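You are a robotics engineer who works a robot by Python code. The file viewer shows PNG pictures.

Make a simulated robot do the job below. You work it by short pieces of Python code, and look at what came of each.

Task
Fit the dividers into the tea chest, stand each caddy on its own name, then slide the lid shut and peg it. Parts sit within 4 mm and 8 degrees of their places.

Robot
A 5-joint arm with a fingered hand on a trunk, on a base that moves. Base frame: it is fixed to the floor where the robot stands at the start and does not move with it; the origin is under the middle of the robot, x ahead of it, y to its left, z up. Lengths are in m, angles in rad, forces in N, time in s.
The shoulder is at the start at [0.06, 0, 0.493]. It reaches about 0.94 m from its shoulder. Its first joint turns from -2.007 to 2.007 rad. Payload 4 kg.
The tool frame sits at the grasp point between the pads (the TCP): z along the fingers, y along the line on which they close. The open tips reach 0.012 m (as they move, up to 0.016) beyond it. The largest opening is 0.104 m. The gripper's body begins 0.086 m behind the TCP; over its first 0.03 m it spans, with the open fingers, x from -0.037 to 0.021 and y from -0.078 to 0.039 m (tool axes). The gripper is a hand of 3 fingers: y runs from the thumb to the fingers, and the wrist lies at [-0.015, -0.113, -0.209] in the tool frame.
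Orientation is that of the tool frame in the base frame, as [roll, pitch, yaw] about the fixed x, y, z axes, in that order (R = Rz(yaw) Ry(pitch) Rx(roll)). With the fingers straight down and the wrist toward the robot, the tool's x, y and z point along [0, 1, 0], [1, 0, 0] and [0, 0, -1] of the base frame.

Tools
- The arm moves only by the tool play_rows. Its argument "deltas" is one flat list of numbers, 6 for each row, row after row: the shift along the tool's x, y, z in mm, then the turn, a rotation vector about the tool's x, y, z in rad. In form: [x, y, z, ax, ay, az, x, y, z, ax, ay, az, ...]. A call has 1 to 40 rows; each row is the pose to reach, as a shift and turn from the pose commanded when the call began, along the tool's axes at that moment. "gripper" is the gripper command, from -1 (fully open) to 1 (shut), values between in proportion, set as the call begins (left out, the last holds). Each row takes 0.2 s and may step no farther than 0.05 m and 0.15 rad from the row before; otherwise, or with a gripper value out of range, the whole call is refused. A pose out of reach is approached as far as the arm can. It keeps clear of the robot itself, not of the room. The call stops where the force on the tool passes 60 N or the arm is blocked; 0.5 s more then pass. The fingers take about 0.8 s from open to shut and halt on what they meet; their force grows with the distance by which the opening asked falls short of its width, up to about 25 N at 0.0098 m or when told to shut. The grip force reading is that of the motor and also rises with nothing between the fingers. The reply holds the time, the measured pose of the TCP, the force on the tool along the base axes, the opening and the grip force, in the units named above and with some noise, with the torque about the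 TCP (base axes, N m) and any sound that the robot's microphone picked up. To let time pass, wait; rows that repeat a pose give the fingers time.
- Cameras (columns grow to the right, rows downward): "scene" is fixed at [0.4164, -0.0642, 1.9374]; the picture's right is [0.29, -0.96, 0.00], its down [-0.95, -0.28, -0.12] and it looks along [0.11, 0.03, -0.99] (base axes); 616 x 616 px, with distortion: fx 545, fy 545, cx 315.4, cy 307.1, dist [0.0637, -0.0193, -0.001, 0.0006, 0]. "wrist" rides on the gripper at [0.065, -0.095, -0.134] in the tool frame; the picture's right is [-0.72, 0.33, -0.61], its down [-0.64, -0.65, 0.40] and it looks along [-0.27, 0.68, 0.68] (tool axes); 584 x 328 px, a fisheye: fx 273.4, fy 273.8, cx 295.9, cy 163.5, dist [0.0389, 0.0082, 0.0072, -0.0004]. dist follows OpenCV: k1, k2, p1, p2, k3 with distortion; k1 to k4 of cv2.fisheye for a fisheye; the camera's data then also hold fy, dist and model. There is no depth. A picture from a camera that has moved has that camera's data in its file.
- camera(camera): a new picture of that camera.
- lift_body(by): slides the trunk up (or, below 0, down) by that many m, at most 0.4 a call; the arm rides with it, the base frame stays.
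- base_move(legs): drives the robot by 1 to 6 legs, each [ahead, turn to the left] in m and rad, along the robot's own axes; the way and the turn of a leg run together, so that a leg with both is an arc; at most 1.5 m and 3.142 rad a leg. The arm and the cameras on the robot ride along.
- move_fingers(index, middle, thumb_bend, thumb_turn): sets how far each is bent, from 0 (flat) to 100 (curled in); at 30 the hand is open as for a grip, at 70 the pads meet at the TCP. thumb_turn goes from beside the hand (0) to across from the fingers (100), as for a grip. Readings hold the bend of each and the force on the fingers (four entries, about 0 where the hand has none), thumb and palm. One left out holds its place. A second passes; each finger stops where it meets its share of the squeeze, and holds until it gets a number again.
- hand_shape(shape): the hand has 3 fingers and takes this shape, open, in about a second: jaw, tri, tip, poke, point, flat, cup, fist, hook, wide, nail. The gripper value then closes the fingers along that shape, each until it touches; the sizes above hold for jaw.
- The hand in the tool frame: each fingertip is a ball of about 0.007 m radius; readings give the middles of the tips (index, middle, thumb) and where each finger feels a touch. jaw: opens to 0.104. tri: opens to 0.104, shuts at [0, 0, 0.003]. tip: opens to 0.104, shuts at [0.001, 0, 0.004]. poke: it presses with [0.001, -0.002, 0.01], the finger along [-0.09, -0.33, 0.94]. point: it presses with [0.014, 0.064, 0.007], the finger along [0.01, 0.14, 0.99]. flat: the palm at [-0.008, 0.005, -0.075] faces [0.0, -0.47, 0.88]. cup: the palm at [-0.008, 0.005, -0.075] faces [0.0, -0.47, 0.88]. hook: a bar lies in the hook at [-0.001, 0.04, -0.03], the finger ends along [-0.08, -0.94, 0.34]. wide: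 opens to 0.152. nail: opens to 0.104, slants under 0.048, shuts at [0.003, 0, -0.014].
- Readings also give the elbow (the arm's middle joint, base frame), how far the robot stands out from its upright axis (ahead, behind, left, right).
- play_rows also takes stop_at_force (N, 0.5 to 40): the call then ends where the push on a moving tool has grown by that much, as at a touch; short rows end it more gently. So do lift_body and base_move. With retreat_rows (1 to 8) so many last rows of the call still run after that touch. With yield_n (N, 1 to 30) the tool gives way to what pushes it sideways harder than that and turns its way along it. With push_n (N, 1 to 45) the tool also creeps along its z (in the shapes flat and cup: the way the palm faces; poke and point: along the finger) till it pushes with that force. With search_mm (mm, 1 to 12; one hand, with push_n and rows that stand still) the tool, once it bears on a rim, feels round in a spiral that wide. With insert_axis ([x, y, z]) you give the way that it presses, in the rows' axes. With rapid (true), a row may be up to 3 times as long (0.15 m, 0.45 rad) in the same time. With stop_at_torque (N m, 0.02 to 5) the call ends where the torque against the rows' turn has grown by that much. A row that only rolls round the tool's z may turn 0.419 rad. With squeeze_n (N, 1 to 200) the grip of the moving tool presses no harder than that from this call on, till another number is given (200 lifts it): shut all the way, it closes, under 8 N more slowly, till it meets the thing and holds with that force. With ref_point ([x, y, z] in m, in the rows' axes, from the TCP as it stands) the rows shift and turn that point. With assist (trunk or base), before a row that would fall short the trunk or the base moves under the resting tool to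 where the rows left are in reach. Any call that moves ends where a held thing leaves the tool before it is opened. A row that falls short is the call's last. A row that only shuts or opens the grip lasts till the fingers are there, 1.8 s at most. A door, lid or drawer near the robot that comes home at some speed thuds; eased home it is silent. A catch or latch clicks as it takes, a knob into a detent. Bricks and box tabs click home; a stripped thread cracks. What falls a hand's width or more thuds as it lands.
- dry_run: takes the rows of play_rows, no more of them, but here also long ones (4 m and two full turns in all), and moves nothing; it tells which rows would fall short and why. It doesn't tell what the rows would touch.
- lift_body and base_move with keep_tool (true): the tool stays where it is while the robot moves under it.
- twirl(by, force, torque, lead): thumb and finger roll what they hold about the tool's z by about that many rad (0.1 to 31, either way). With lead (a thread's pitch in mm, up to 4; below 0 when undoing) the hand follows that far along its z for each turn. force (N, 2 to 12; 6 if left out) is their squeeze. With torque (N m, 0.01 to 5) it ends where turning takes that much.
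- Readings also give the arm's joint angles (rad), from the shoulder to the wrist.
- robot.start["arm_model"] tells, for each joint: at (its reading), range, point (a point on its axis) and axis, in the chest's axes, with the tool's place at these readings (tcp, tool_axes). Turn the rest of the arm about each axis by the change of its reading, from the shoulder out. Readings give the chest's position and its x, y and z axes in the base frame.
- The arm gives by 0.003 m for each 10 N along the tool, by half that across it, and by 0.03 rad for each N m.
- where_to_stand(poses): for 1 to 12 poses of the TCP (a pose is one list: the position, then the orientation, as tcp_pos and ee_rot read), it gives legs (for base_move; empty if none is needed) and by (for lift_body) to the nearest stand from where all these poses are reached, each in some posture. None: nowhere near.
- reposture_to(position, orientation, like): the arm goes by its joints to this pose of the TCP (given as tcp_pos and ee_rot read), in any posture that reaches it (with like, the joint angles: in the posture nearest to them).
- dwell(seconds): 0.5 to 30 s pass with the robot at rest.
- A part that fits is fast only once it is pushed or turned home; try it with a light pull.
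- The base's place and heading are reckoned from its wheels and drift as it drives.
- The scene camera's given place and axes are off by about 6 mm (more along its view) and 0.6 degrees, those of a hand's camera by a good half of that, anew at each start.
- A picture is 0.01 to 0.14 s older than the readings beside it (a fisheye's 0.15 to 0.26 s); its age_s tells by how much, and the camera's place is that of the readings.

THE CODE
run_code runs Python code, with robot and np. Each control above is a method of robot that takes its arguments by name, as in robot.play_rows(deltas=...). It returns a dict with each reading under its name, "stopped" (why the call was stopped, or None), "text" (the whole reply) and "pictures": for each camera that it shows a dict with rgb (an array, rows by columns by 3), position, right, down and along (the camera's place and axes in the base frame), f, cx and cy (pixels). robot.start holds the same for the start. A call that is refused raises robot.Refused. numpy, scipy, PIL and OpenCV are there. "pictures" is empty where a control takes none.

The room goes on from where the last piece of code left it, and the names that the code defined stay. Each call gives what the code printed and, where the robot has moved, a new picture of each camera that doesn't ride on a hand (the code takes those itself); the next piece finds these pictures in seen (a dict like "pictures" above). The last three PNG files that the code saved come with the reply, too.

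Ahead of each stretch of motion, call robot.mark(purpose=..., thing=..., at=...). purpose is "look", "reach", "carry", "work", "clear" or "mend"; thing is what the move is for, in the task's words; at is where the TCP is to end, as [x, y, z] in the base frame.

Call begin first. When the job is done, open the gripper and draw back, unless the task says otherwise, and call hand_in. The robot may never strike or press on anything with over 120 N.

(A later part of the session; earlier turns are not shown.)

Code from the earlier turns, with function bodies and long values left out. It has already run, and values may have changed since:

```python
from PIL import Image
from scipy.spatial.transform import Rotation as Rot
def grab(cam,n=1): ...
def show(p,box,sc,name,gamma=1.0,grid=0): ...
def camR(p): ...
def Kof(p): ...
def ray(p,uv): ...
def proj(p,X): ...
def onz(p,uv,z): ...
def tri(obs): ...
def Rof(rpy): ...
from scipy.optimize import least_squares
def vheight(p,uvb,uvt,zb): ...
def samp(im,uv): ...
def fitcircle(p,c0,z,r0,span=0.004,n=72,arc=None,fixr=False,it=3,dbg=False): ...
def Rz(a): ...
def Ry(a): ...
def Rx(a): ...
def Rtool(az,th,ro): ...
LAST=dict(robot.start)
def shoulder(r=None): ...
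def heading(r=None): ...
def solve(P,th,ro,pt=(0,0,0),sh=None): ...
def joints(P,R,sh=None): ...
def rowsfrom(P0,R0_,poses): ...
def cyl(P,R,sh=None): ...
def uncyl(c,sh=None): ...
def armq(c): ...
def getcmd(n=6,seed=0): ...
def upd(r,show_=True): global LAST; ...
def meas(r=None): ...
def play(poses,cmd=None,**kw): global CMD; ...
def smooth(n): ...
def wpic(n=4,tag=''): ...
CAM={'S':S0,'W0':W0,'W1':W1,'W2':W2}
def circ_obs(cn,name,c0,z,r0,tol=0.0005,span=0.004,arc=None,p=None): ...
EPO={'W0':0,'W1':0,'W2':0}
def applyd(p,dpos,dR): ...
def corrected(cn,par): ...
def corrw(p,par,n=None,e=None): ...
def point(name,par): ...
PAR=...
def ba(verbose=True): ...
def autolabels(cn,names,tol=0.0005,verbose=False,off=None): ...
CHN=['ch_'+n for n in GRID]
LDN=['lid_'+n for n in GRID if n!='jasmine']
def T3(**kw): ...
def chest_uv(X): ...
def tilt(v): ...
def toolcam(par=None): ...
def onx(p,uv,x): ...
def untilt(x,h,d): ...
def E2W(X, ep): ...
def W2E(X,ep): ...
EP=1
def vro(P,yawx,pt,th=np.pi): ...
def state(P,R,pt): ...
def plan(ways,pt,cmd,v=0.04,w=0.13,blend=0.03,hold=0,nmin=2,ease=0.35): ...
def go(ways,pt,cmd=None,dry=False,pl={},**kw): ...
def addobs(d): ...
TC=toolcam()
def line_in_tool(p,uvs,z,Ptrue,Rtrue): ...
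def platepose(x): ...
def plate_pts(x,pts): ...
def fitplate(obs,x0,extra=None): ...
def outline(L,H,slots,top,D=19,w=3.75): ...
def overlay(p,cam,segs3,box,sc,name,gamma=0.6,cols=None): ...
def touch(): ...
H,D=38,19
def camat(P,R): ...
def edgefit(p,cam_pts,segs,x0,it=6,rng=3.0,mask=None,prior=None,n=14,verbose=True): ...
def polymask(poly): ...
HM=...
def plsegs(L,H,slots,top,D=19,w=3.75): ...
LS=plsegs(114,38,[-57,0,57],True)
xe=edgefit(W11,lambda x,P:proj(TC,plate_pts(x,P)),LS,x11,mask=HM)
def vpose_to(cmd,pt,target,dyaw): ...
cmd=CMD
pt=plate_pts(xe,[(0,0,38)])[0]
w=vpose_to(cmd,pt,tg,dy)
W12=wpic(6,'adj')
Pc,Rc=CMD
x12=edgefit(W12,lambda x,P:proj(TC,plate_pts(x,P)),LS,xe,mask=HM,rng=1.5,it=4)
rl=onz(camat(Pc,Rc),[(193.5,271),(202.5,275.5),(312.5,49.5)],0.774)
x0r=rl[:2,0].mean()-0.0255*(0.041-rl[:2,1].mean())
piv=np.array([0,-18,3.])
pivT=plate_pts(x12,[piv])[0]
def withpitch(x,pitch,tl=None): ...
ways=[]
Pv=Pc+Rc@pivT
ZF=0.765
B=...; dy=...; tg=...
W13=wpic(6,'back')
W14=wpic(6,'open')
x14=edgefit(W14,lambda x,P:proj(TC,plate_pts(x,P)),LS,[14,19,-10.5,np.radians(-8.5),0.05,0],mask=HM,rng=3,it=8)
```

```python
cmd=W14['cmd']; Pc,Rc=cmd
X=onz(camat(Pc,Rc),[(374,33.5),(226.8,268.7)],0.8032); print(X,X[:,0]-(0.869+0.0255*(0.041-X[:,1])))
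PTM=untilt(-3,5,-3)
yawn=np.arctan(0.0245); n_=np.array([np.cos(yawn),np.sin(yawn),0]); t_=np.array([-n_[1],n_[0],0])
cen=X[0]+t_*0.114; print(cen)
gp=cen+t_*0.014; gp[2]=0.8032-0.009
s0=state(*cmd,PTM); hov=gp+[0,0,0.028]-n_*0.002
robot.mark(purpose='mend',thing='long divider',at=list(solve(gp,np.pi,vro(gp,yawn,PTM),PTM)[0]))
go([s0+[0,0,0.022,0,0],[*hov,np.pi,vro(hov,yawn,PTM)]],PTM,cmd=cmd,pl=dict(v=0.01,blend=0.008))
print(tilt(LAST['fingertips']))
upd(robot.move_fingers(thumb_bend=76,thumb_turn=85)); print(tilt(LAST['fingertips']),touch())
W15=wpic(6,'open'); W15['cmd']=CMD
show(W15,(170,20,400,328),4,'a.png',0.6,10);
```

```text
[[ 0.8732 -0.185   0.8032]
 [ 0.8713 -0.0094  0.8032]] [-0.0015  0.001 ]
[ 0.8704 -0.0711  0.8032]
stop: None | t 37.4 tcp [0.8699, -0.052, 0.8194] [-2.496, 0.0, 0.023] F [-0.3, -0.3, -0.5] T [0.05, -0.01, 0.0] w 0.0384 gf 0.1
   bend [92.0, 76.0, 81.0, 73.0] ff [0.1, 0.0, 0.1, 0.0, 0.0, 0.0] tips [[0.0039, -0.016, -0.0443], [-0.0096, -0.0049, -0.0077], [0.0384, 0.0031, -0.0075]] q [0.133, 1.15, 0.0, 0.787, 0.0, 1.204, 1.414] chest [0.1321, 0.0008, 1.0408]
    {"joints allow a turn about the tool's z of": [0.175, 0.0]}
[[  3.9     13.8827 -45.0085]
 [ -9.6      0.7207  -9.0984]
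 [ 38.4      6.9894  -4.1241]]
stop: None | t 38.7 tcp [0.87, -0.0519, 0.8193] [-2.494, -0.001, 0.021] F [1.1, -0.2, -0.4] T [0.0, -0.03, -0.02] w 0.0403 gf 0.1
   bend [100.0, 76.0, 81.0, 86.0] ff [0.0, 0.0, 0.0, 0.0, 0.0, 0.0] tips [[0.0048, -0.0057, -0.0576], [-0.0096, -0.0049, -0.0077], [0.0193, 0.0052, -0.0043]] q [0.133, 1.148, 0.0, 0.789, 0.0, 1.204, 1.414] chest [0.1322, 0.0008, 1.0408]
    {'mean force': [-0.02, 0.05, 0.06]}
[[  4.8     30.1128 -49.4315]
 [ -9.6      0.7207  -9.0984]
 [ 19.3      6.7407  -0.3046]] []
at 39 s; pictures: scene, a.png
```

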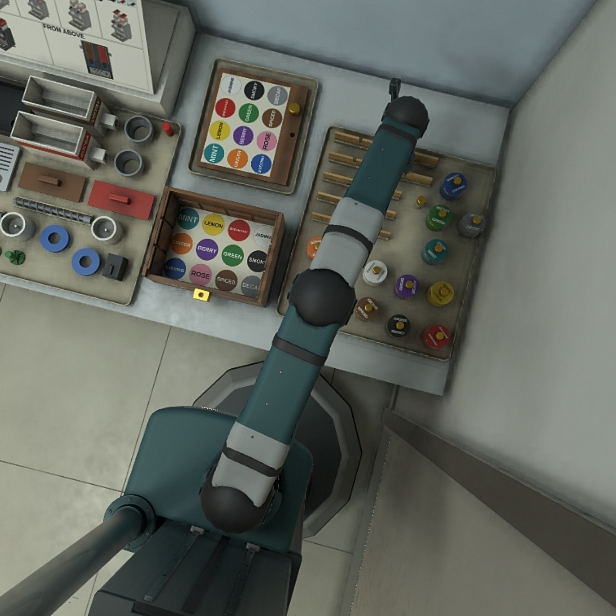

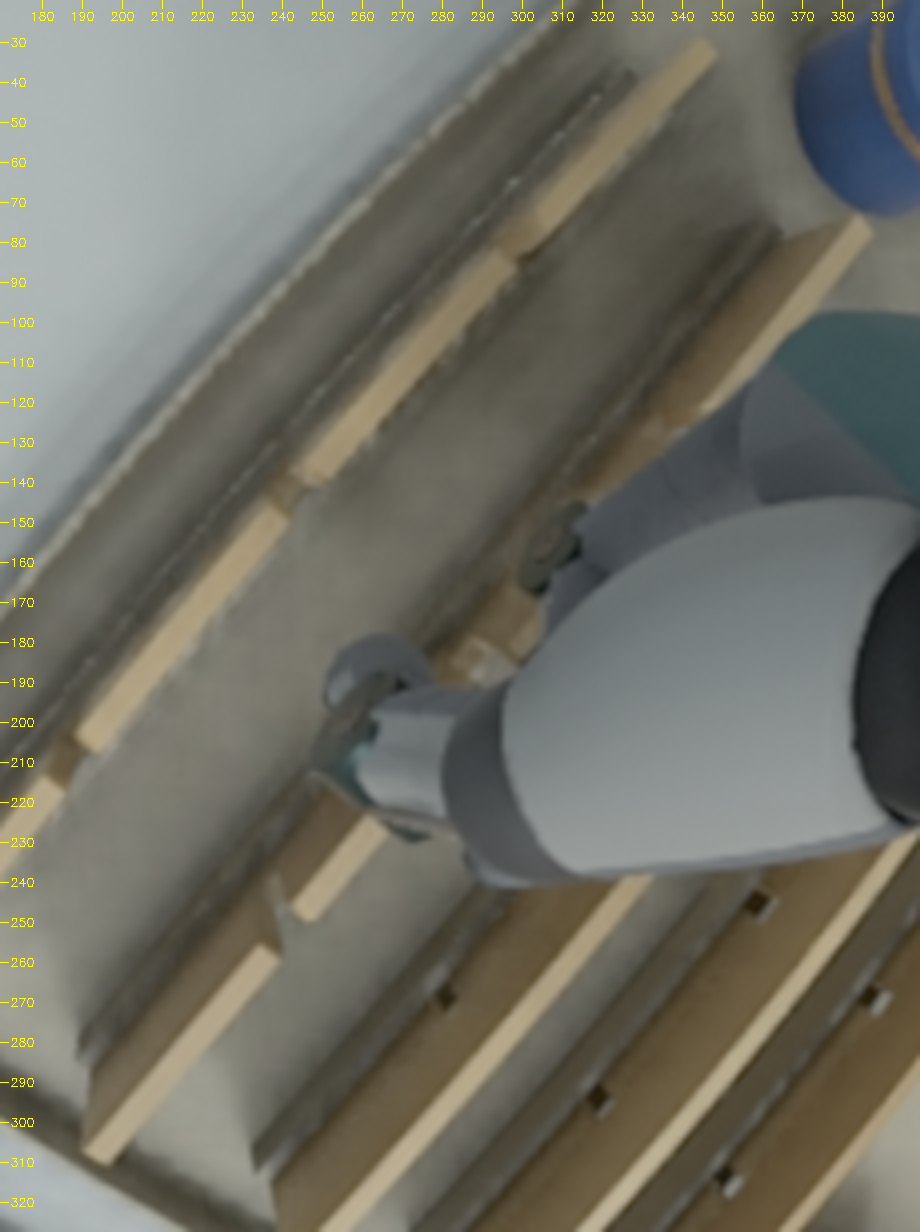

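```python
Pc,Rc=CMD
X=onz(camat(Pc,Rc),[(193,309),(385.5,75.3)],0.8032); print(X,tilt((X-Pc)@Rc),np.linalg.norm(X[0]-X[1]))
cen=X.mean(0); t_=(X[0]-X[1])/np.linalg.norm(X[0]-X[1]); yawn=np.arctan2(-t_[0],t_[1]); n_=np.array([np.cos(yawn),np.sin(yawn),0]); print(cen,np.degrees(yawn))
PTM=untilt(-2.5,6,-3)
gp=cen+t_*0.014; gp[2]=0.8032-0.011; ro=vro(gp,yawn,PTM)
go([[*(gp+[0,0,0.016]-n_*0.0005),np.pi,ro],[*gp,np.pi,ro]],PTM,cmd=CMD,pl=dict(v=0.008,blend=0.005),stop_at_force=5)
print(tilt(LAST['fingertips']),touch())
if not LAST['stopped']:
    upd(robot.move_fingers(thumb_bend=76,thumb_turn=100)); print(tilt(LAST['fingertips']),touch())
W16=wpic(6,'grip'); W16['cmd']=CMD
show(W16,(150,30,430,328),3.5,'a.png',0.6,10);
```

```text
[[ 0.8691  0.0415  0.8032]
 [ 0.8742 -0.1853  0.8032]] [[  0.412  -93.5457  16.    ]
 [ -0.0553 133.2815  16.    ]] 0.22682767162680423
[ 0.8716 -0.0719  0.8032] 1.2854439563453548
stop: None | t 40.5 tcp [0.8734, -0.0512, 0.7903] [-2.498, 0.0, 0.023] F [0.0, -0.4, -0.1] T [-0.01, 0.0, 0.04] w 0.0403 gf 0.4
   bend [100.0, 76.0, 81.0, 86.0] ff [0.5, 0.6, 0.0, 0.1, 0.1, 0.0] tips [[0.0054, -0.0051, -0.0581], [-0.0096, -0.0049, -0.0077], [0.0189, 0.0067, -0.0046]] q [0.131, 1.21, 0.0, 0.754, 0.0, 1.176, 1.415] chest [0.1322, 0.0008, 1.0408]
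    {'touch': [[0.0005, 0.0204, -0.0341], [-0.0041, -0.0037, -0.0067], None], "joints allow a turn about the tool's z of": [0.175, 0.0]}
[[  5.4     30.8929 -49.4697]
 [ -9.6      0.7207  -9.0984]
 [ 18.9      8.1192   0.3585]] [array([  0.5,  36.8, -15. ]), array([-4.1,  1.1, -7.6]), None]
stop: None | t 41.8 tcp [0.8728, -0.0508, 0.7883] [-2.496, 0.001, 0.014] F [-3.5, -0.7, -0.3] T [-0.05, 0.05, -0.2] w 0.0394 gf 8.0
   bend [100.0, 76.0, 68.0, 94.0] ff [3.9, 10.0, 0.0, 0.1, 2.7, 0.0] tips [[0.0068, -0.0042, -0.058], [-0.0096, -0.0049, -0.0077], [0.0082, -0.0027, -0.0044]] q [0.131, 1.21, 0.0, 0.756, 0.0, 1.176, 1.426] chest [0.1319, 0.0007, 1.0408]
    {'mean force': [-2.39, -0.33, 0.17], 'touch': [[0.0012, 0.022, -0.0349], [-0.0036, 0.0331, -0.0347], [0.001, -0.0124, -0.0103]]}
[[  6.8     31.5515 -48.8482]
 [ -9.6      0.7207  -9.0984]
 [  8.2      0.4917  -5.1389]] [array([  1.2,  38.6, -14.6]), array([-3.6, 47.3, -7.8]), array([  1. ,  -3.7, -15.7])]
at 42 s; pictures: scene, a.png
```

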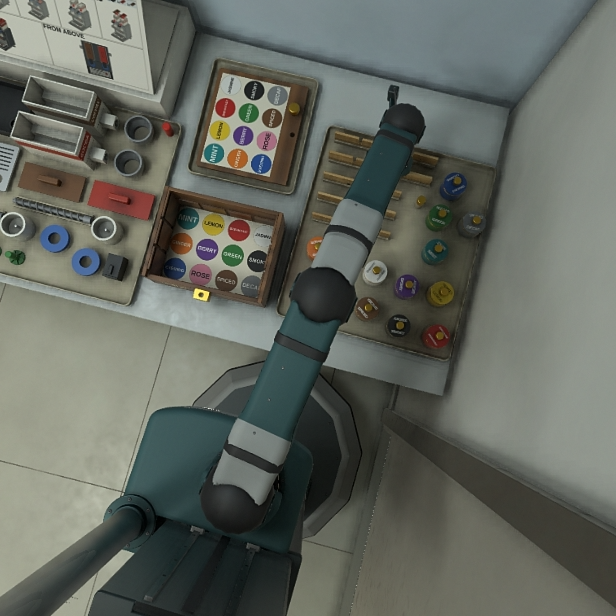

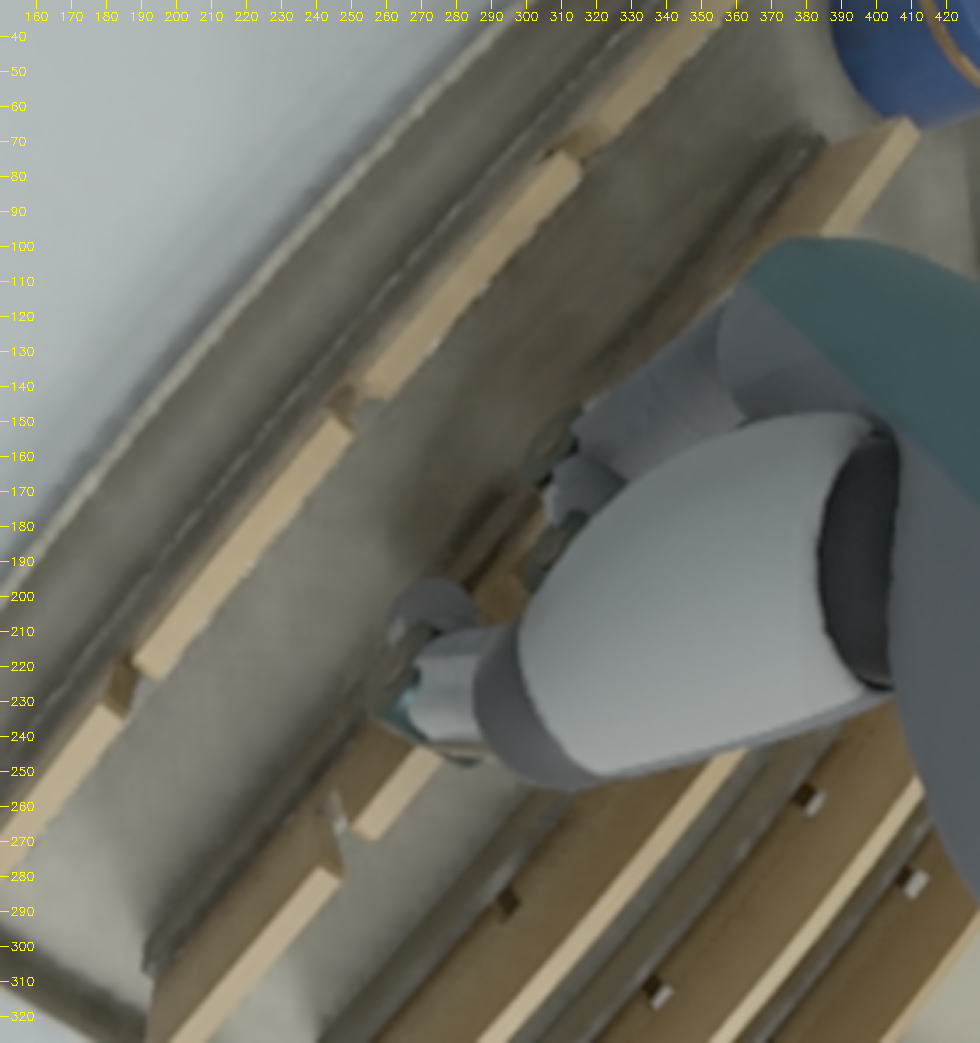

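```python
cmd=getcmd()[:2]; PTM=untilt(-1.5,6,-3); s0=state(*cmd,PTM); print(cmd[0],s0)
a=s0+np.r_[-n_*0.0007+[0,0,0.003],0,np.radians(1.0)]
b=a+np.r_[0,0,0.045,0,0]
robot.mark(purpose='carry',thing='long divider',at=list(solve(b[:3],b[3],b[4],PTM)[0]))
go([a,b],PTM,cmd=cmd,pl=dict(v=0.012,blend=0.004,hold=1,ease=0.15))
print(tilt(LAST['fingertips']),touch())
W17=wpic(6,'lift'); W17['cmd']=CMD
HM2=polymask([(254,235),(257,200),(275,190),(292,168),(300,150),(315,138),(360,104),(372,92),(584,100),(584,328),(410,328),(400,245),(305,260),(275,253)])
x17=edgefit(W17,lambda x,P:proj(TC,plate_pts(x,P)),LS,[-1.5,20,-15,np.radians(-1),0.03,0],mask=HM2,rng=3,it=8); print(x17[:3],np.degrees(x17[3:]))
overlay(W17,TC,[plate_pts(x17,s) for s in LS],(160,30,440,328),4,'a.png')
```

```text
[ 0.8737 -0.0516  0.7894] [ 0.8724 -0.0576  0.7924  3.1414  1.4174]
stop: None | t 43.5 tcp [0.874, -0.051, 0.8352] [-2.496, 0.0, 0.007] F [-0.3, -0.2, 0.5] T [0.01, -0.01, 0.02] w 0.0393 gf 5.8
   bend [100.0, 75.0, 76.0, 97.0] ff [0.1, 5.5, 0.1, 0.1, 5.5, 0.0] tips [[0.0046, -0.0046, -0.0594], [-0.0098, -0.0017, -0.0063], [0.0059, 0.0037, -0.005]] q [0.129, 1.141, 0.0, 0.752, 0.0, 1.25, 1.435] chest [0.1322, 0.0008, 1.0408]
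    {'touch': [None, [-0.0057, -0.0027, -0.0065], [0.0003, -0.0014, -0.0092]], "joints allow a turn about the tool's z of": [0.175, 0.0]}
[[  4.6     32.0746 -50.207 ]
 [ -9.8      2.4338  -6.0545]
 [  5.9      5.964   -1.7664]] [None, array([-5.7,  1.8, -6.8]), array([ 0.3,  4.4, -8.2])]
edgefit n 85 / 191 med 0.38
[-7.5898 10.1141 -6.1476] [ -7.9242   8.9912 -11.1731]
at 43 s; pictures: scene, a.png
```

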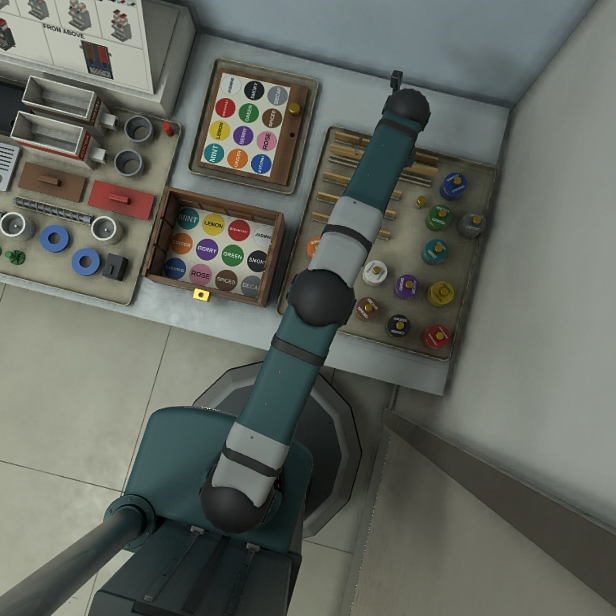

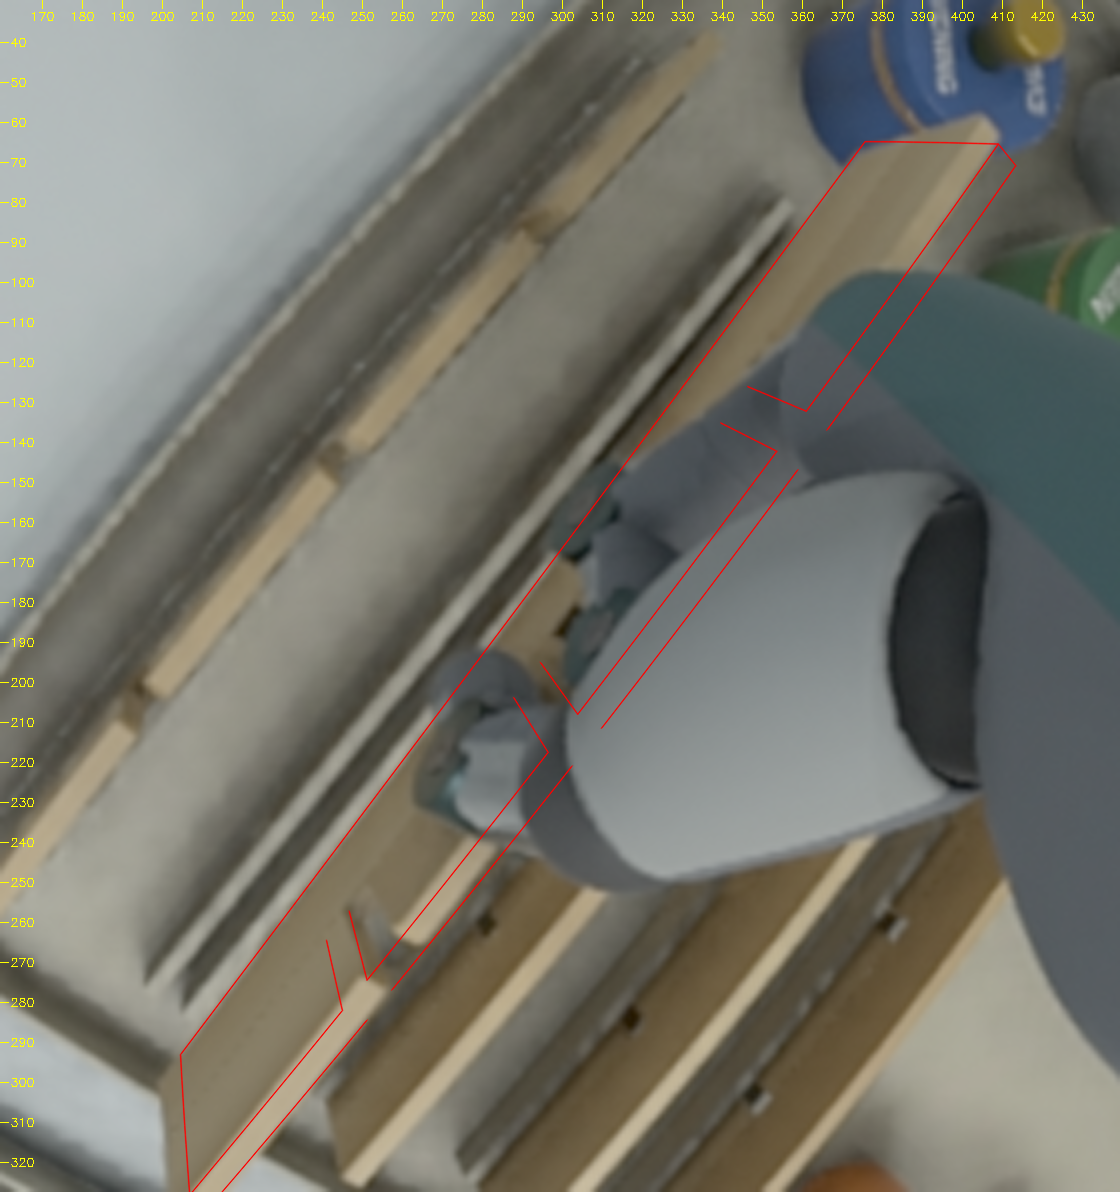

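```python
obs=[((2.5,114,0),(405,58)),((-2.5,114,0),(409.5,63.5)),((2.5,114,H),(373,68.5)),((2.5,-114,H),(199.3,301)),((2.5,-60.7,D),(245.5,257)),((2.5,-60.7,0),(251.5,274)),((-2.5,-60.7,0),(257,277.5)),((-2.5,-53.2,0),(264.5,265.5)),((2.5,-53.2,0),(258,262.5))]
x17=fitplate(obs,[-1.5,20,-15,np.radians(-4),0.1,0])
x17=edgefit(W17,lambda x,P:proj(TC,plate_pts(x,P)),LS,x17,mask=HM2,rng=1.5,it=5); print(x17[:3],np.degrees(x17[3:]))
overlay(W17,TC,[plate_pts(x17,s) for s in LS],(180,40,430,328),3.6,'a.png')
c,R=platepose(x17); tp=tilt(LAST['fingertips']); print((tp-c*1000)@R,[ (t-c*1000)@R for t in touch() if t is not None])
```

```text
pos [ -2.7216  24.3324 -10.919 ] deg [-2.6203  4.4571  0.6348] sd [0.2431 0.3108 0.4092] [0.1718 0.6198 0.2895] res [ 0.   0.4 -0.4  0.   0.5 -0.6  0.1  0.1 -0.7  1.7 -0.7 -1.7  0.4 -1.6  0.2  0.9  0.2  0.1]
edgefit n 97 / 191 med 0.13
[ -2.753  24.769 -11.13 ] [-2.491   5.2836  0.6207]
[[ 10.5971   7.2032 -38.344 ]
 [ -6.5112 -22.5703   4.7399]
 [  8.5597 -18.2996  10.3941]] [array([ -2.3364, -23.0293,   4.3822]), array([  3.6489, -20.1803,   3.4988])]
at 43 s; pictures: a.png
```

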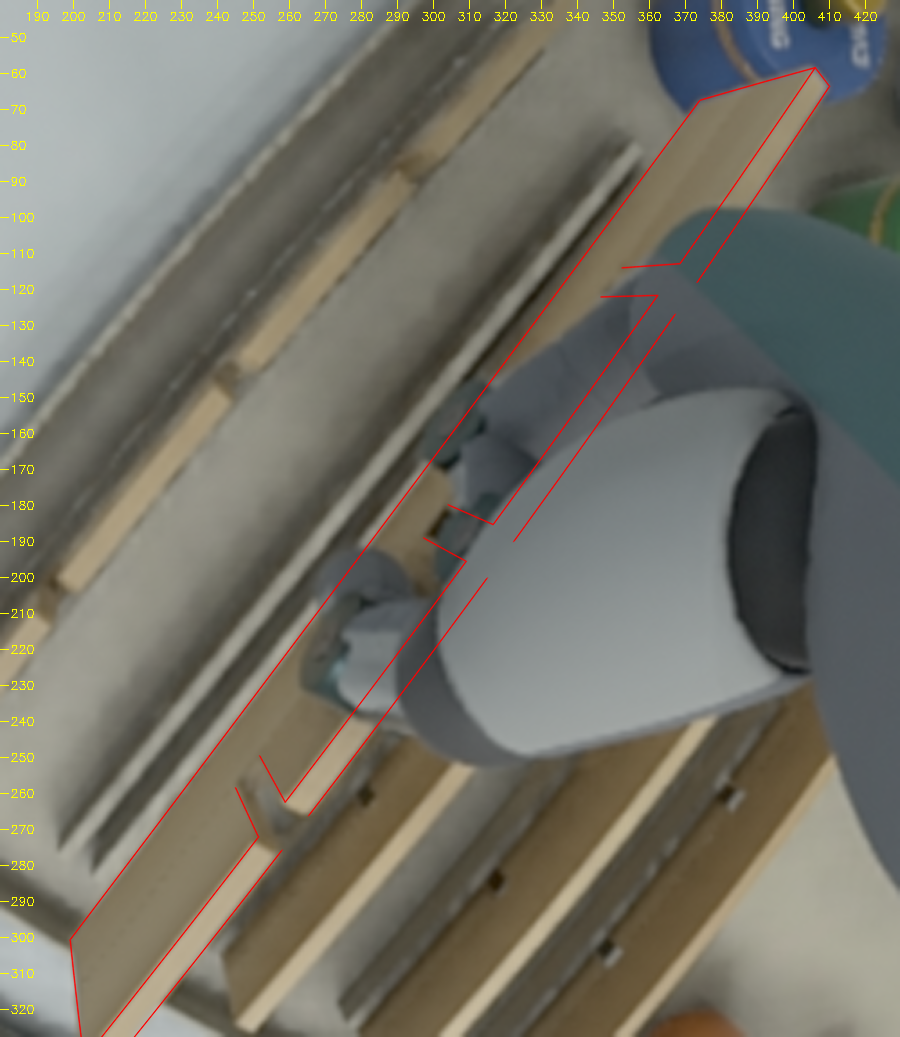

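```python
def chestE(u,v,z):  # chest coords (m) -> reckoned frame
    g=PAR['CH']; return W2E(g[:3]+Rz(g[3])@np.array([u,v,z]),EP)
def chyaw(): return PAR['CH'][3]-PAR['E%d'%EP][2]
def plate_way(x,target,nyaw,H=38,L=114):
    "state putting the plate's bottom centre at target with its bottom edge normal at azimuth nyaw"
    B=plate_pts(x,[(0,0,H),(0,L,H),(0,-L,H)]); pt=B[0]; d=tilt(B[1]-B[2])[0]; off=np.arctan2(d[0],d[1])
    return np.r_[target,np.pi,vro(target,nyaw-off,pt)],pt
w,pt=plate_way(x17,chestE(0.0285,0,0.092),chyaw()); print(w)
cmd=CMD; s0=state(*cmd,pt); print(s0)
a=s0.copy(); a[2]=0.882; b=w.copy(); b[2]=0.882
robot.mark(purpose='carry',thing='long divider',at=list(solve(w[:3],w[3],w[4],pt)[0]))
go([a,b,w],pt,cmd=cmd,pl=dict(v=0.035,blend=[0.035,0.03],hold=1))
print(tilt(LAST['fingertips']),touch())
W18=wpic(8,'chest'); W18['cmd']=CMD
x18=edgefit(W18,lambda x,P:proj(TC,plate_pts(x,P)),LS,x17,mask=HM2,rng=1.5,it=5); print(x18[:3],np.degrees(x18[3:]))
overlay(W18,TC,[plate_pts(x18,s) for s in LS],(60,0,500,328),3.3,'a.png')
```

```text
[0.6267 0.2098 0.8631 3.1416 1.9954]
[ 0.874  -0.0759  0.8107  3.1414  1.4347]
stop: None | t 47.6 tcp [0.6266, 0.235, 0.8894] [-2.495, 0.001, 0.014] F [-0.4, 0.1, -0.8] T [0.0, 0.0, 0.0] w 0.0392 gf 5.1
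   bend [100.0, 75.0, 76.0, 97.0] ff [0.1, 5.3, 0.0, 0.0, 5.4, 0.0] tips [[0.0046, -0.0046, -0.0594], [-0.0098, -0.0017, -0.0063], [0.0061, 0.0053, -0.0051]] q [-0.443, 0.429, 0.0, 1.873, 0.0, 0.838, 2.0] chest [0.1323, 0.001, 1.0408]
    {'touch': [None, [-0.0052, -0.0024, -0.0074], [-0.0005, -0.0009, -0.0089]], "joints allow a turn about the tool's z of": [0.0, 0.0]}
[[  4.6     32.0746 -50.207 ]
 [ -9.8      2.4338  -6.0545]
 [  6.1      7.302   -0.8834]] [None, array([-5.2,  2.5, -7.4]), array([-0.5,  4.6, -7.6])]
edgefit n 94 / 191 med 0.13
[ -2.4923  25.0809 -11.4879] [-2.4406  5.053   0.7007]
at 48 s; pictures: scene, a.png
```

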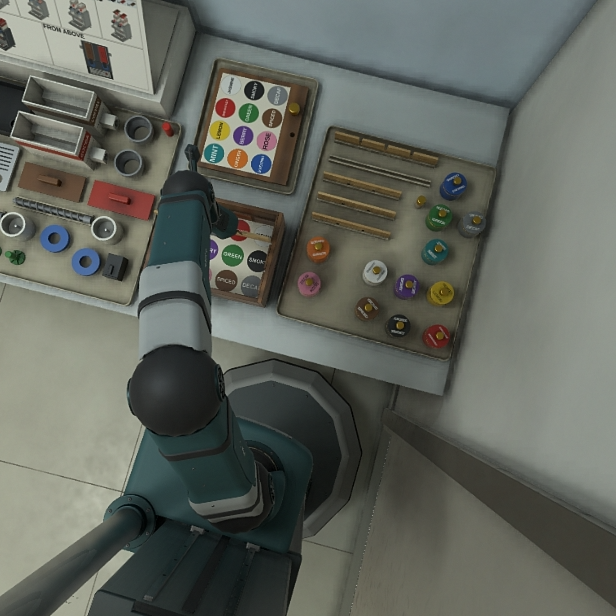

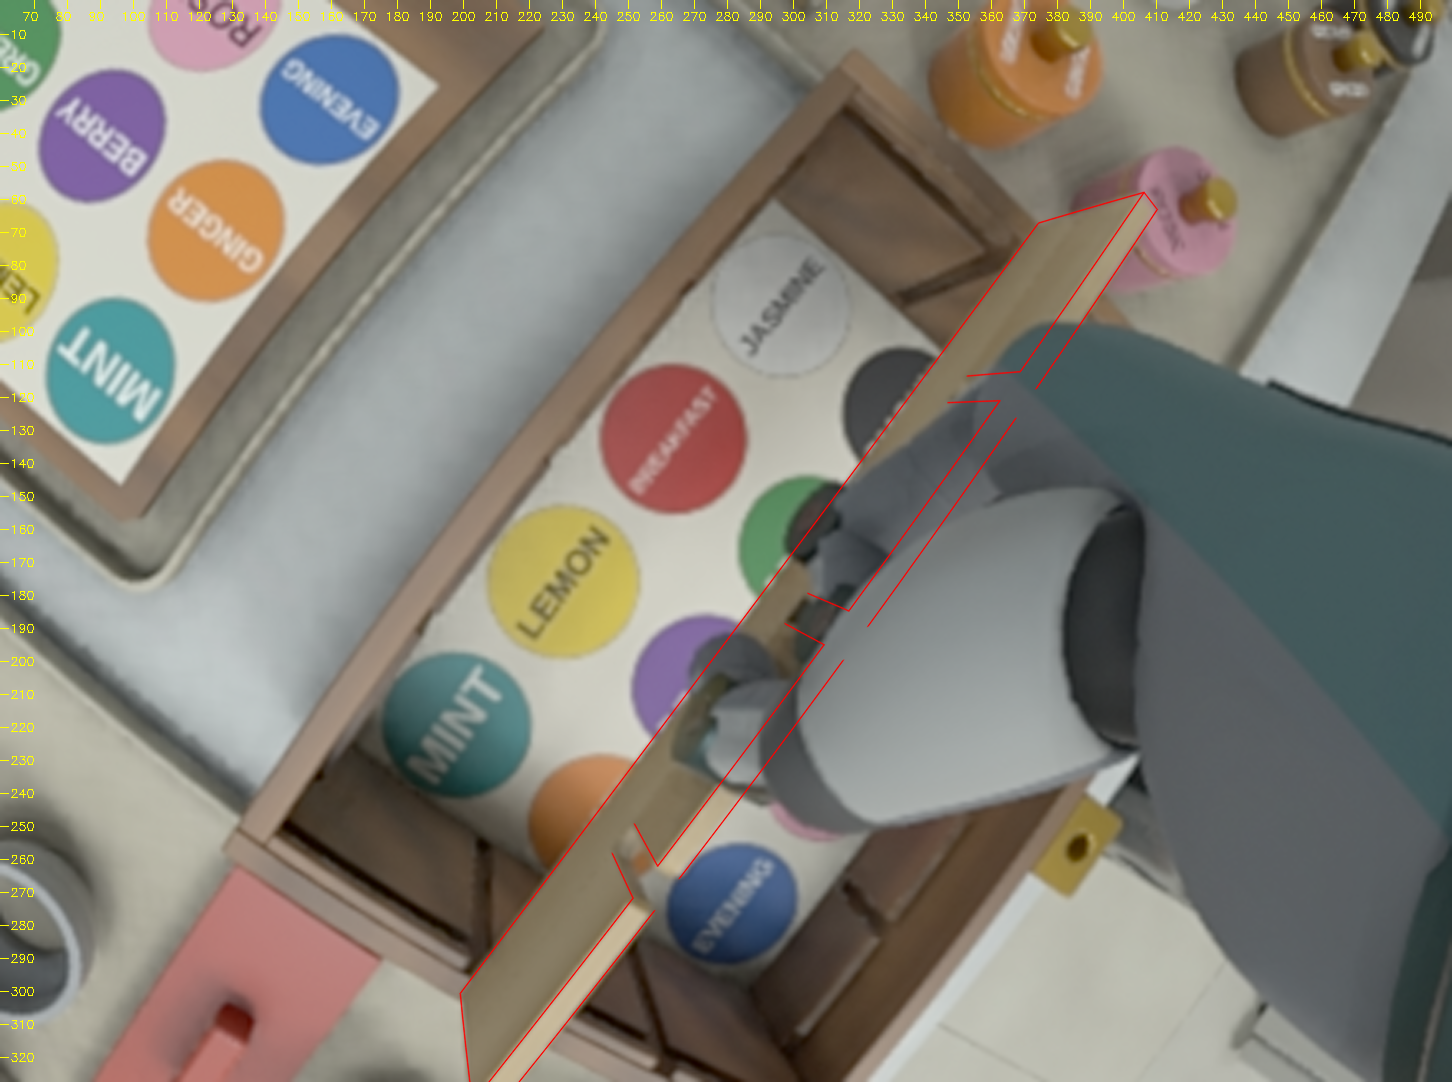

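```python
CAM['W18']=W18; EPO['W18']=1
print(autolabels('W18',['ch_mint','ch_lemon','ch_breakfast','ch_jasmine','ch_evening','lid_mint','lid_ginger','lid_evening','lid_berry'],verbose=True))
addobs(dict(hasp=dict(W18=(386.3,256.2)),k_pink=dict(W18=(429.3,60))))
sd=ba()
C={c:corrected(c,PAR) for c in CAM}
def chW(P): g=PAR['CH']; return g[:3]+np.array(P,float).reshape(-1,3)/1000@Rz(g[3]).T
def toch(X): g=PAR['CH']; return (np.array(X).reshape(-1,3)-g[:3])@Rz(g[3])*1000
def tool2w(cam,Xt):  # tool points -> world, through a located camera
    return cam['position']+((np.array(Xt)-TC['position'])@camR(TC))@camR(cam).T
TC=toolcam()
x18=edgefit(W18,lambda x,P:proj(TC,plate_pts(x,P)),LS,x18,mask=HM2,rng=1.5,it=5); print(x18[:3],np.degrees(x18[3:]))
print(toch(tool2w(C['W18'],plate_pts(x18,[(0,114,38),(0,-114,38),(0,114,0),(0,-114,0)]))))
show(W18,(120,230,290,328),9,'a.png',0.5,10)
show(W18,(285,5,415,115),10,'b.png',0.5,10);
```

```text
W18 ch_mint [ 0.0001 -0.0011] 0.0238 7e-05 True
W18 ch_lemon [-0.0001 -0.0007] 0.0242 0.0001 True
W18 ch_breakfast [-0.0002 -0.0004] 0.0238 6e-05 True
W18 ch_jasmine [-0.0004 -0.0002] 0.0228 0.0002 True
W18 ch_evening [ 0.0011 -0.0008] 0.0237 0.00012 True
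W18 lid_mint [-0.0012 -0.0014] 0.0221 5e-05 True
W18 lid_ginger [-0.0013 -0.0012] 0.0222 5e-05 True
W18 lid_evening [-0.0014 -0.0008] 0.0221 5e-05 True
W18 lid_berry [-0.0015 -0.0013] 0.0221 4e-05 True
['ch_mint', 'ch_lemon', 'ch_breakfast', 'ch_jasmine', 'ch_evening', 'lid_mint', 'lid_ginger', 'lid_evening', 'lid_berry']
cost 50.39386198131377 373
S 44 rms 0.16 max 0.72 knobL 
W0 4 rms 0.1 max 0.19 k_red [ 0.0001  0.0002  0.      0.0002 -0.0003  0.0005]
W1 21 rms 0.27 max 0.84 L2l [-0.0001 -0.0018  0.0001 -0.0011 -0.001  -0.0037]
W18 11 rms 0.07 max 0.17 k_pink [ 0.0001  0.0003  0.0009  0.0005 -0.0001  0.0011]
W2 20 rms 0.09 max 0.29 ch_evening [-0.0002  0.0015  0.      0.0013  0.0017  0.0022]
W3 14 rms 0.06 max 0.13 lid_evening [ 0.0007 -0.0004 -0.0004 -0.0014 -0.0003 -0.0001]
W4 27 rms 0.19 max 0.55 k_grey [-0.0004  0.0004  0.0006  0.0004 -0.0011  0.0009]
W5 12 rms 0.18 max 0.46 k_grey [-0.0004 -0.0003 -0.0018 -0.      0.0001 -0.0012]
S [ 0.0012  0.0016 -0.0002 -0.0022  0.0073 -0.0003] +- [0.0025 0.0027 0.0019 0.0022 0.0021 0.0021]
M [ 0.0041  0.0006  0.0048  0.0013  0.0006 -0.0025] +- [0.0006 0.0005 0.0007 0.0015 0.0013 0.0013]
CH [0.5981 0.209  0.7702 0.0608 0.0571] +- [0.0008 0.001  0.001  0.0022 0.0001]
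LID [0.8865 0.2384 0.7781 1.6394 0.053 ] +- [0.0012 0.0012 0.0011 0.0023 0.0001]
E1 [ 0.0001  0.0011 -0.0002] +- [0.0008 0.0014 0.0018]
edgefit n 95 / 191 med 0.13
[ -2.3562  24.8581 -11.8461] [-2.5128  5.0407  0.6976]
[[  29.8291 -114.592    94.6139]
 [  30.6359  113.3986   96.5193]
 [  26.432  -114.8963  132.4605]
 [  27.2389  113.0943  134.3659]]
at 48 s; pictures: a.png, b.png
```

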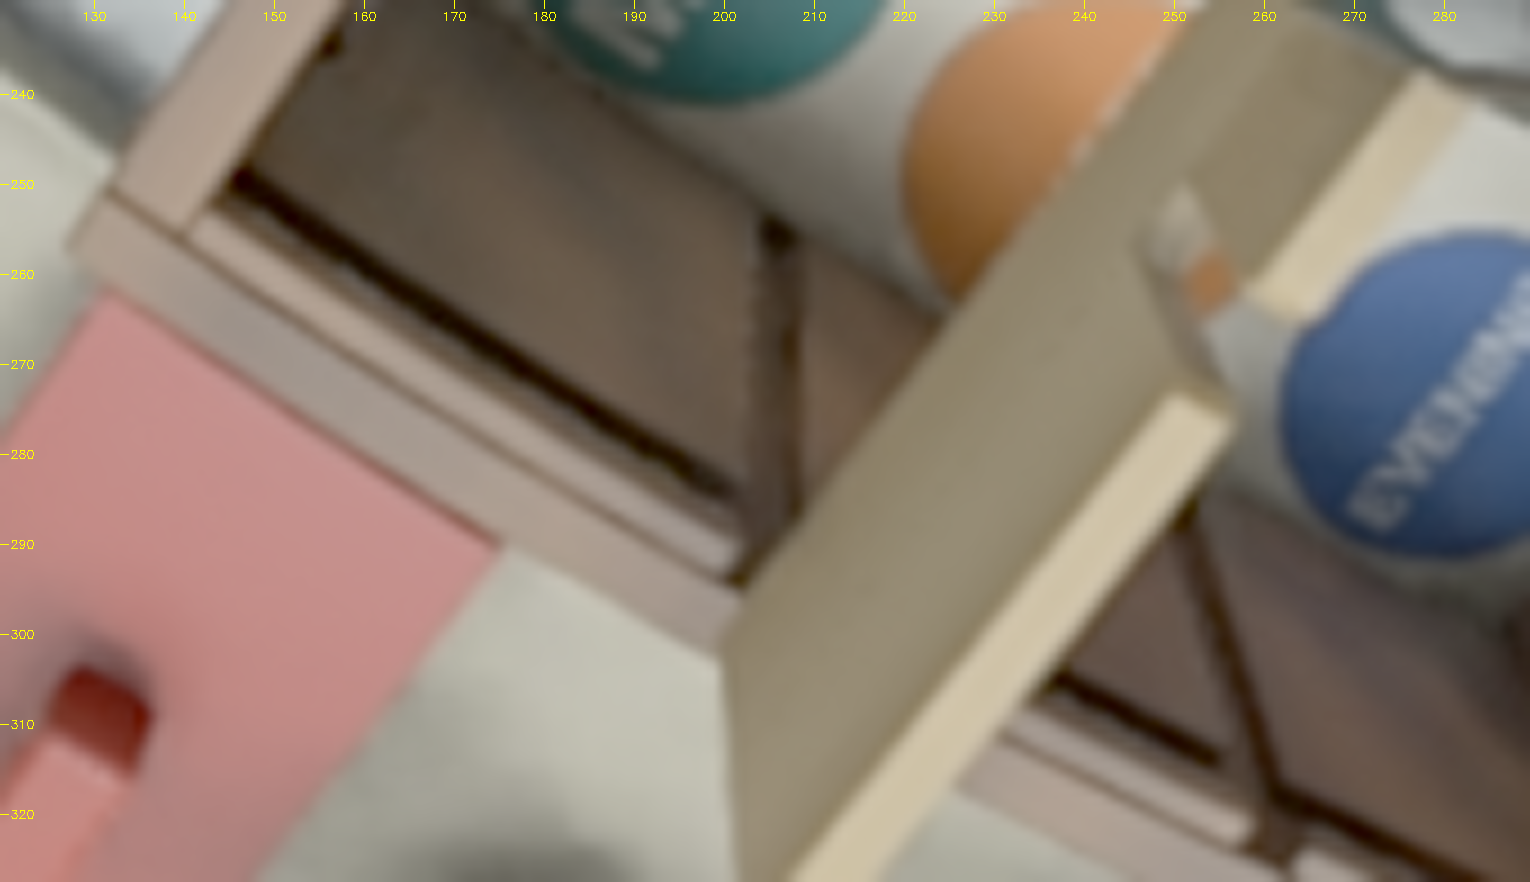

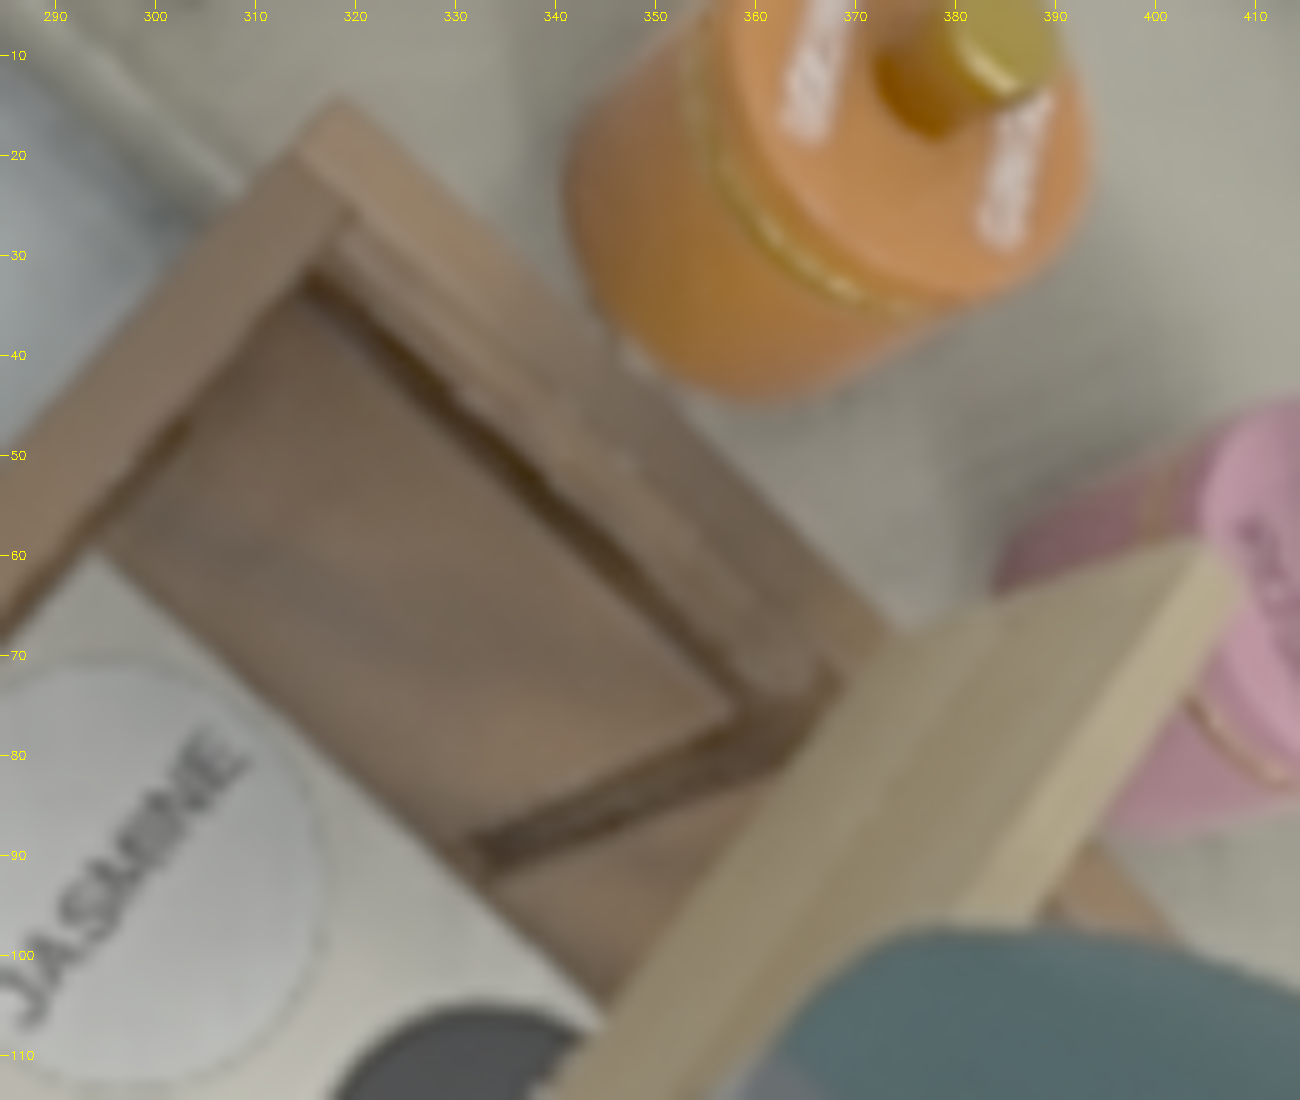

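```python
def onch(cam,uv,axis,val):
    g=PAR['CH']; o=toch(cam['position'])[0]; d=ray(cam,uv)@Rz(g[3]); return o+d*((val-o[axis])/d[:,axis])[:,None]
c18=C['W18']
print('corners',tri([(c18,(318.5,13.5)),(C['W1'],(239.5,113)),(C['S'],(282.6,212.8))]))
print(toch(tri([(c18,(318.5,13.5)),(C['W1'],(239.5,113)),(C['S'],(282.6,212.8))])[0]),toch(tri([(c18,(126.7,257)),(C['W1'],(106.5,-0.5)),(C['S'],(165.3,185.2))])[0]))
for z in (82,):
  print('rim L',onch(c18,[(126.7,257),(131,250),(140,256),(143.5,252.3),(201.5,294.5),(203,290.5),(257,324.3),(259,321),(263.5,327)],2,z))
  print('rim R',onch(c18,[(318.5,13.5),(313.5,19),(320,25),(317,29),(366.5,70.3),(363,74)],2,z))
print('floor',onch(c18,[(203.5,252.8),(208.5,255.8),(329,89),(333.5,92.5),(294,59)],2,0))
print('grooveL',onch(c18,[(202.5,270),(208.7,270),(202.5,284),(208.7,284)],1,111.5))
print('grooveR',onch(c18,[(345,81.5),(347,87),(357.5,76),(361,81.5)],1,-111.5))
```

```text
corners (array([0.7   , 0.0923, 0.8529]), [array([0.2, 0.2]), array([0.4, 0.6]), array([-0.3, -0.3])])
[[  94.6252 -122.7539   82.661 ]] [[ 95.4643 122.4058  79.9615]]
rim L [[ 94.5561 122.9437  82.    ]
 [ 94.6968 115.7862  82.    ]
 [ 86.5211 115.585   82.    ]
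 [ 85.8669 111.2548  82.    ]
 [ 29.8212 115.4158  82.    ]
 [ 30.8212 111.5949  82.    ]
 [-26.0408 115.9437  82.    ]
 [-25.4823 112.1634  82.    ]
 [-32.834  115.5946  82.    ]]
rim R [[  94.8816 -123.2697   82.    ]
 [  94.716  -115.7755   82.    ]
 [  87.3746 -115.6628   82.    ]
 [  86.9512 -110.7529   82.    ]
 [  32.0701 -115.1427   82.    ]
 [  32.5855 -109.9082   82.    ]]
floor [[  31.5295  112.7804    0.    ]
 [  25.178   112.5666    0.    ]
 [  30.6491 -114.3078    0.    ]
 [  24.0155 -114.9368    0.    ]
 [  82.5239 -112.9169    0.    ]]
grooveL [[ 32.2401 111.5     45.6904]
 [ 25.4345 111.5     37.5548]
 [ 31.57   111.5     71.965 ]
 [ 25.4198 111.5     65.5148]]
grooveR [[  32.2523 -111.5      45.5675]
 [  25.8133 -111.5      39.9973]
 [  32.2092 -111.5      70.2191]
 [  25.7426 -111.5      67.6229]]
at 48 s; pictures: none, as the robot has not moved
```

```python
def locate(p,names,tol=0.0004,it=2,extra=None,verbose=False):
    "pose of this picture's camera from the chest's discs (prior: commanded pose)"
    Pc,Rc=p['cmd']; e=PAR['E%d'%EP]; Re=Rz(e[2]); Pw=E2W(Pc,EP); Rw=Re@Rc
    def camof(d): return camat(Pw+d[:3],Rot.from_rotvec(d[3:]).as_matrix()@Rw)
    d=np.zeros(6) if 'd0' not in p else p['d0']
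    for k in range(it):
        cam=dict(camof(d)); cam['rgb']=p['rgb']; X=[];U=[];got=[]
        for n in names:
            x=point(n,PAR); r0=0.0239 if n[0]=='c' else 0.0221; uv=proj(cam,x)[0]
            if not(5<uv[0]<579 and 5<uv[1]<323): continue
            c,r,er=fitcircle(cam,x,x[2],r0,span=0.004 if k==0 else 0.002,it=3)
            if er<tol and abs(r-r0)<0.0011: X.append(x);U.append(proj(cam,[*c,x[2]])[0]);got.append(n)
        if extra: X+=[a for a,b in extra]; U+=[b for a,b in extra]
        s=least_squares(lambda d:np.r_[((proj(camof(d),X)-np.array(U))/0.15).ravel(),d/np.array([.0015]*3+[.003]*3)],d,loss='soft_l1',f_scale=2,x_scale='jac'); d=s.x
    cam=dict(camof(d)); cam['rgb']=p['rgb']; p['cam']=cam; p['d']=d; p['true']=(Pw+d[:3],Rot.from_rotvec(d[3:]).as_matrix()@Rw)
    print('locate',len(got),'d mm',np.round(d[:3]*1000,1),'deg',np.round(np.degrees(d[3:]),2),'rms px',round(float(np.sqrt(np.mean(s.fun[:-6]**2))*0.15),2),got if verbose else '')
    return cam
def w2cmd(p,X):  # world point -> commanded-frame point, by this picture's offset
    Pt_,Rt_=p['true']; Pc,Rc=p['cmd']; return (np.array(X)-Pt_)@Rt_@Rc.T+Pc
def aim(p,x,ends,th=np.pi,H=38,L=114,ro0=None):
    "ends: chest coords (mm) wanted for the bottom corners (+L,-L). returns state and tool point"
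    E=w2cmd(p,chW(ends)); B=plate_pts(x,[(0,L,H),(0,-L,H)]); pt=B.mean(0); tg=E.mean(0); want=np.arctan2(*(E[0]-E[1])[1::-1])
    ro=joints(*p['cmd'])['ro'] if ro0 is None else ro0
    for i in range(8):
        R=solve(tg,th,ro,pt)[1]; d=R@(B[0]-B[1]); ro+=(np.arctan2(d[1],d[0])-want+np.pi)%(2*np.pi)-np.pi
    return np.r_[tg,th,ro],pt
def report(p,x,H=38,L=114):
    Pt_,Rt_=p['true']; q=toch(plate_pts(x,[(0,L,H),(0,-L,H),(0,L,0),(0,-L,0)])@Rt_.T+Pt_); print('hand',np.round(x[:3],1),np.round(np.degrees(x[3:]),1),'bottom',np.round(q[:2],1).tolist(),'top',np.round(q[2:],1).tolist()); return q
ALLN=CHN+LDN
locate(W18,ALLN,verbose=True); report(W18,x18)
TH=np.pi+np.radians(2.3)
w,pt=aim(W18,x18,[(28.8,-114,84.5),(28.8,114,84.5)],TH); print(w)
go([w],pt,cmd=CMD,pl=dict(v=0.006,hold=1))
W19=wpic(8); W19['cmd']=CMD; locate(W19,ALLN)
x19=edgefit(W19,lambda x,P:proj(TC,plate_pts(x,P)),LS,x18,mask=HM2,rng=1.5,it=5); report(W19,x19)
def two(p,b1,b2,sc,name,gamma=0.5):
    a=show(p,b1,sc,None,gamma,10); b=show(p,b2,sc,None,gamma,10); Image.fromarray(np.hstack([a,b])).save(name)
two(W19,(170,258,240,328),(340,40,410,110),8,'a.png')
```

```text
locate 15 d mm [ 1.4 -0.9  1.8] deg [ 0.   -0.07 -0.2 ] rms px 0.13 ['ch_mint', 'ch_lemon', 'ch_breakfast', 'ch_jasmine', 'ch_ginger', 'ch_green', 'ch_smoky', 'ch_evening', 'lid_mint', 'lid_lemon', 'lid_breakfast', 'lid_ginger', 'lid_berry', 'lid_green', 'lid_evening']
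hand [ -2.4  24.9 -11.8] [-2.5  5.   0.7] bottom [[30.0, -115.0, 94.0], [30.7, 113.0, 96.8]] top [[26.6, -115.4, 131.9], [27.3, 112.6, 134.6]]
[0.6253 0.2107 0.8529 3.1817 1.9949]
stop: None | t 48.5 tcp [0.6249, 0.2347, 0.8783] [-2.514, 0.037, 0.022] F [1.2, -1.1, 2.0] T [0.0, -0.01, 0.0] w 0.0392 gf 5.8
   bend [100.0, 76.0, 76.0, 97.0] ff [0.1, 5.9, 0.0, 0.0, 6.2, 0.0] tips [[0.0046, -0.0046, -0.0594], [-0.0098, -0.0029, -0.0072], [0.0061, 0.0053, -0.0051]] q [-0.445, 0.468, 0.0, 1.845, 0.0, 0.869, 1.995] chest [0.132, 0.0007, 1.0409]
    {'touch': [None, [-0.0047, -0.0032, -0.0083], [-0.0002, -0.002, -0.0092]], "joints allow a turn about the tool's z of": [0.0, 0.0]}
locate 13 d mm [ 0.9 -0.1  2.4] deg [ 0.19 -0.53  0.06] rms px 0.14 
edgefit n 93 / 191 med 0.13
hand [ -2.7  24.6 -11.1] [-2.5  5.1  0.8] bottom [[28.9, -112.8, 84.2], [27.9, 115.2, 84.5]] top [[26.5, -112.9, 122.1], [25.6, 115.1, 122.4]]
at 49 s; pictures: scene, a.png
```

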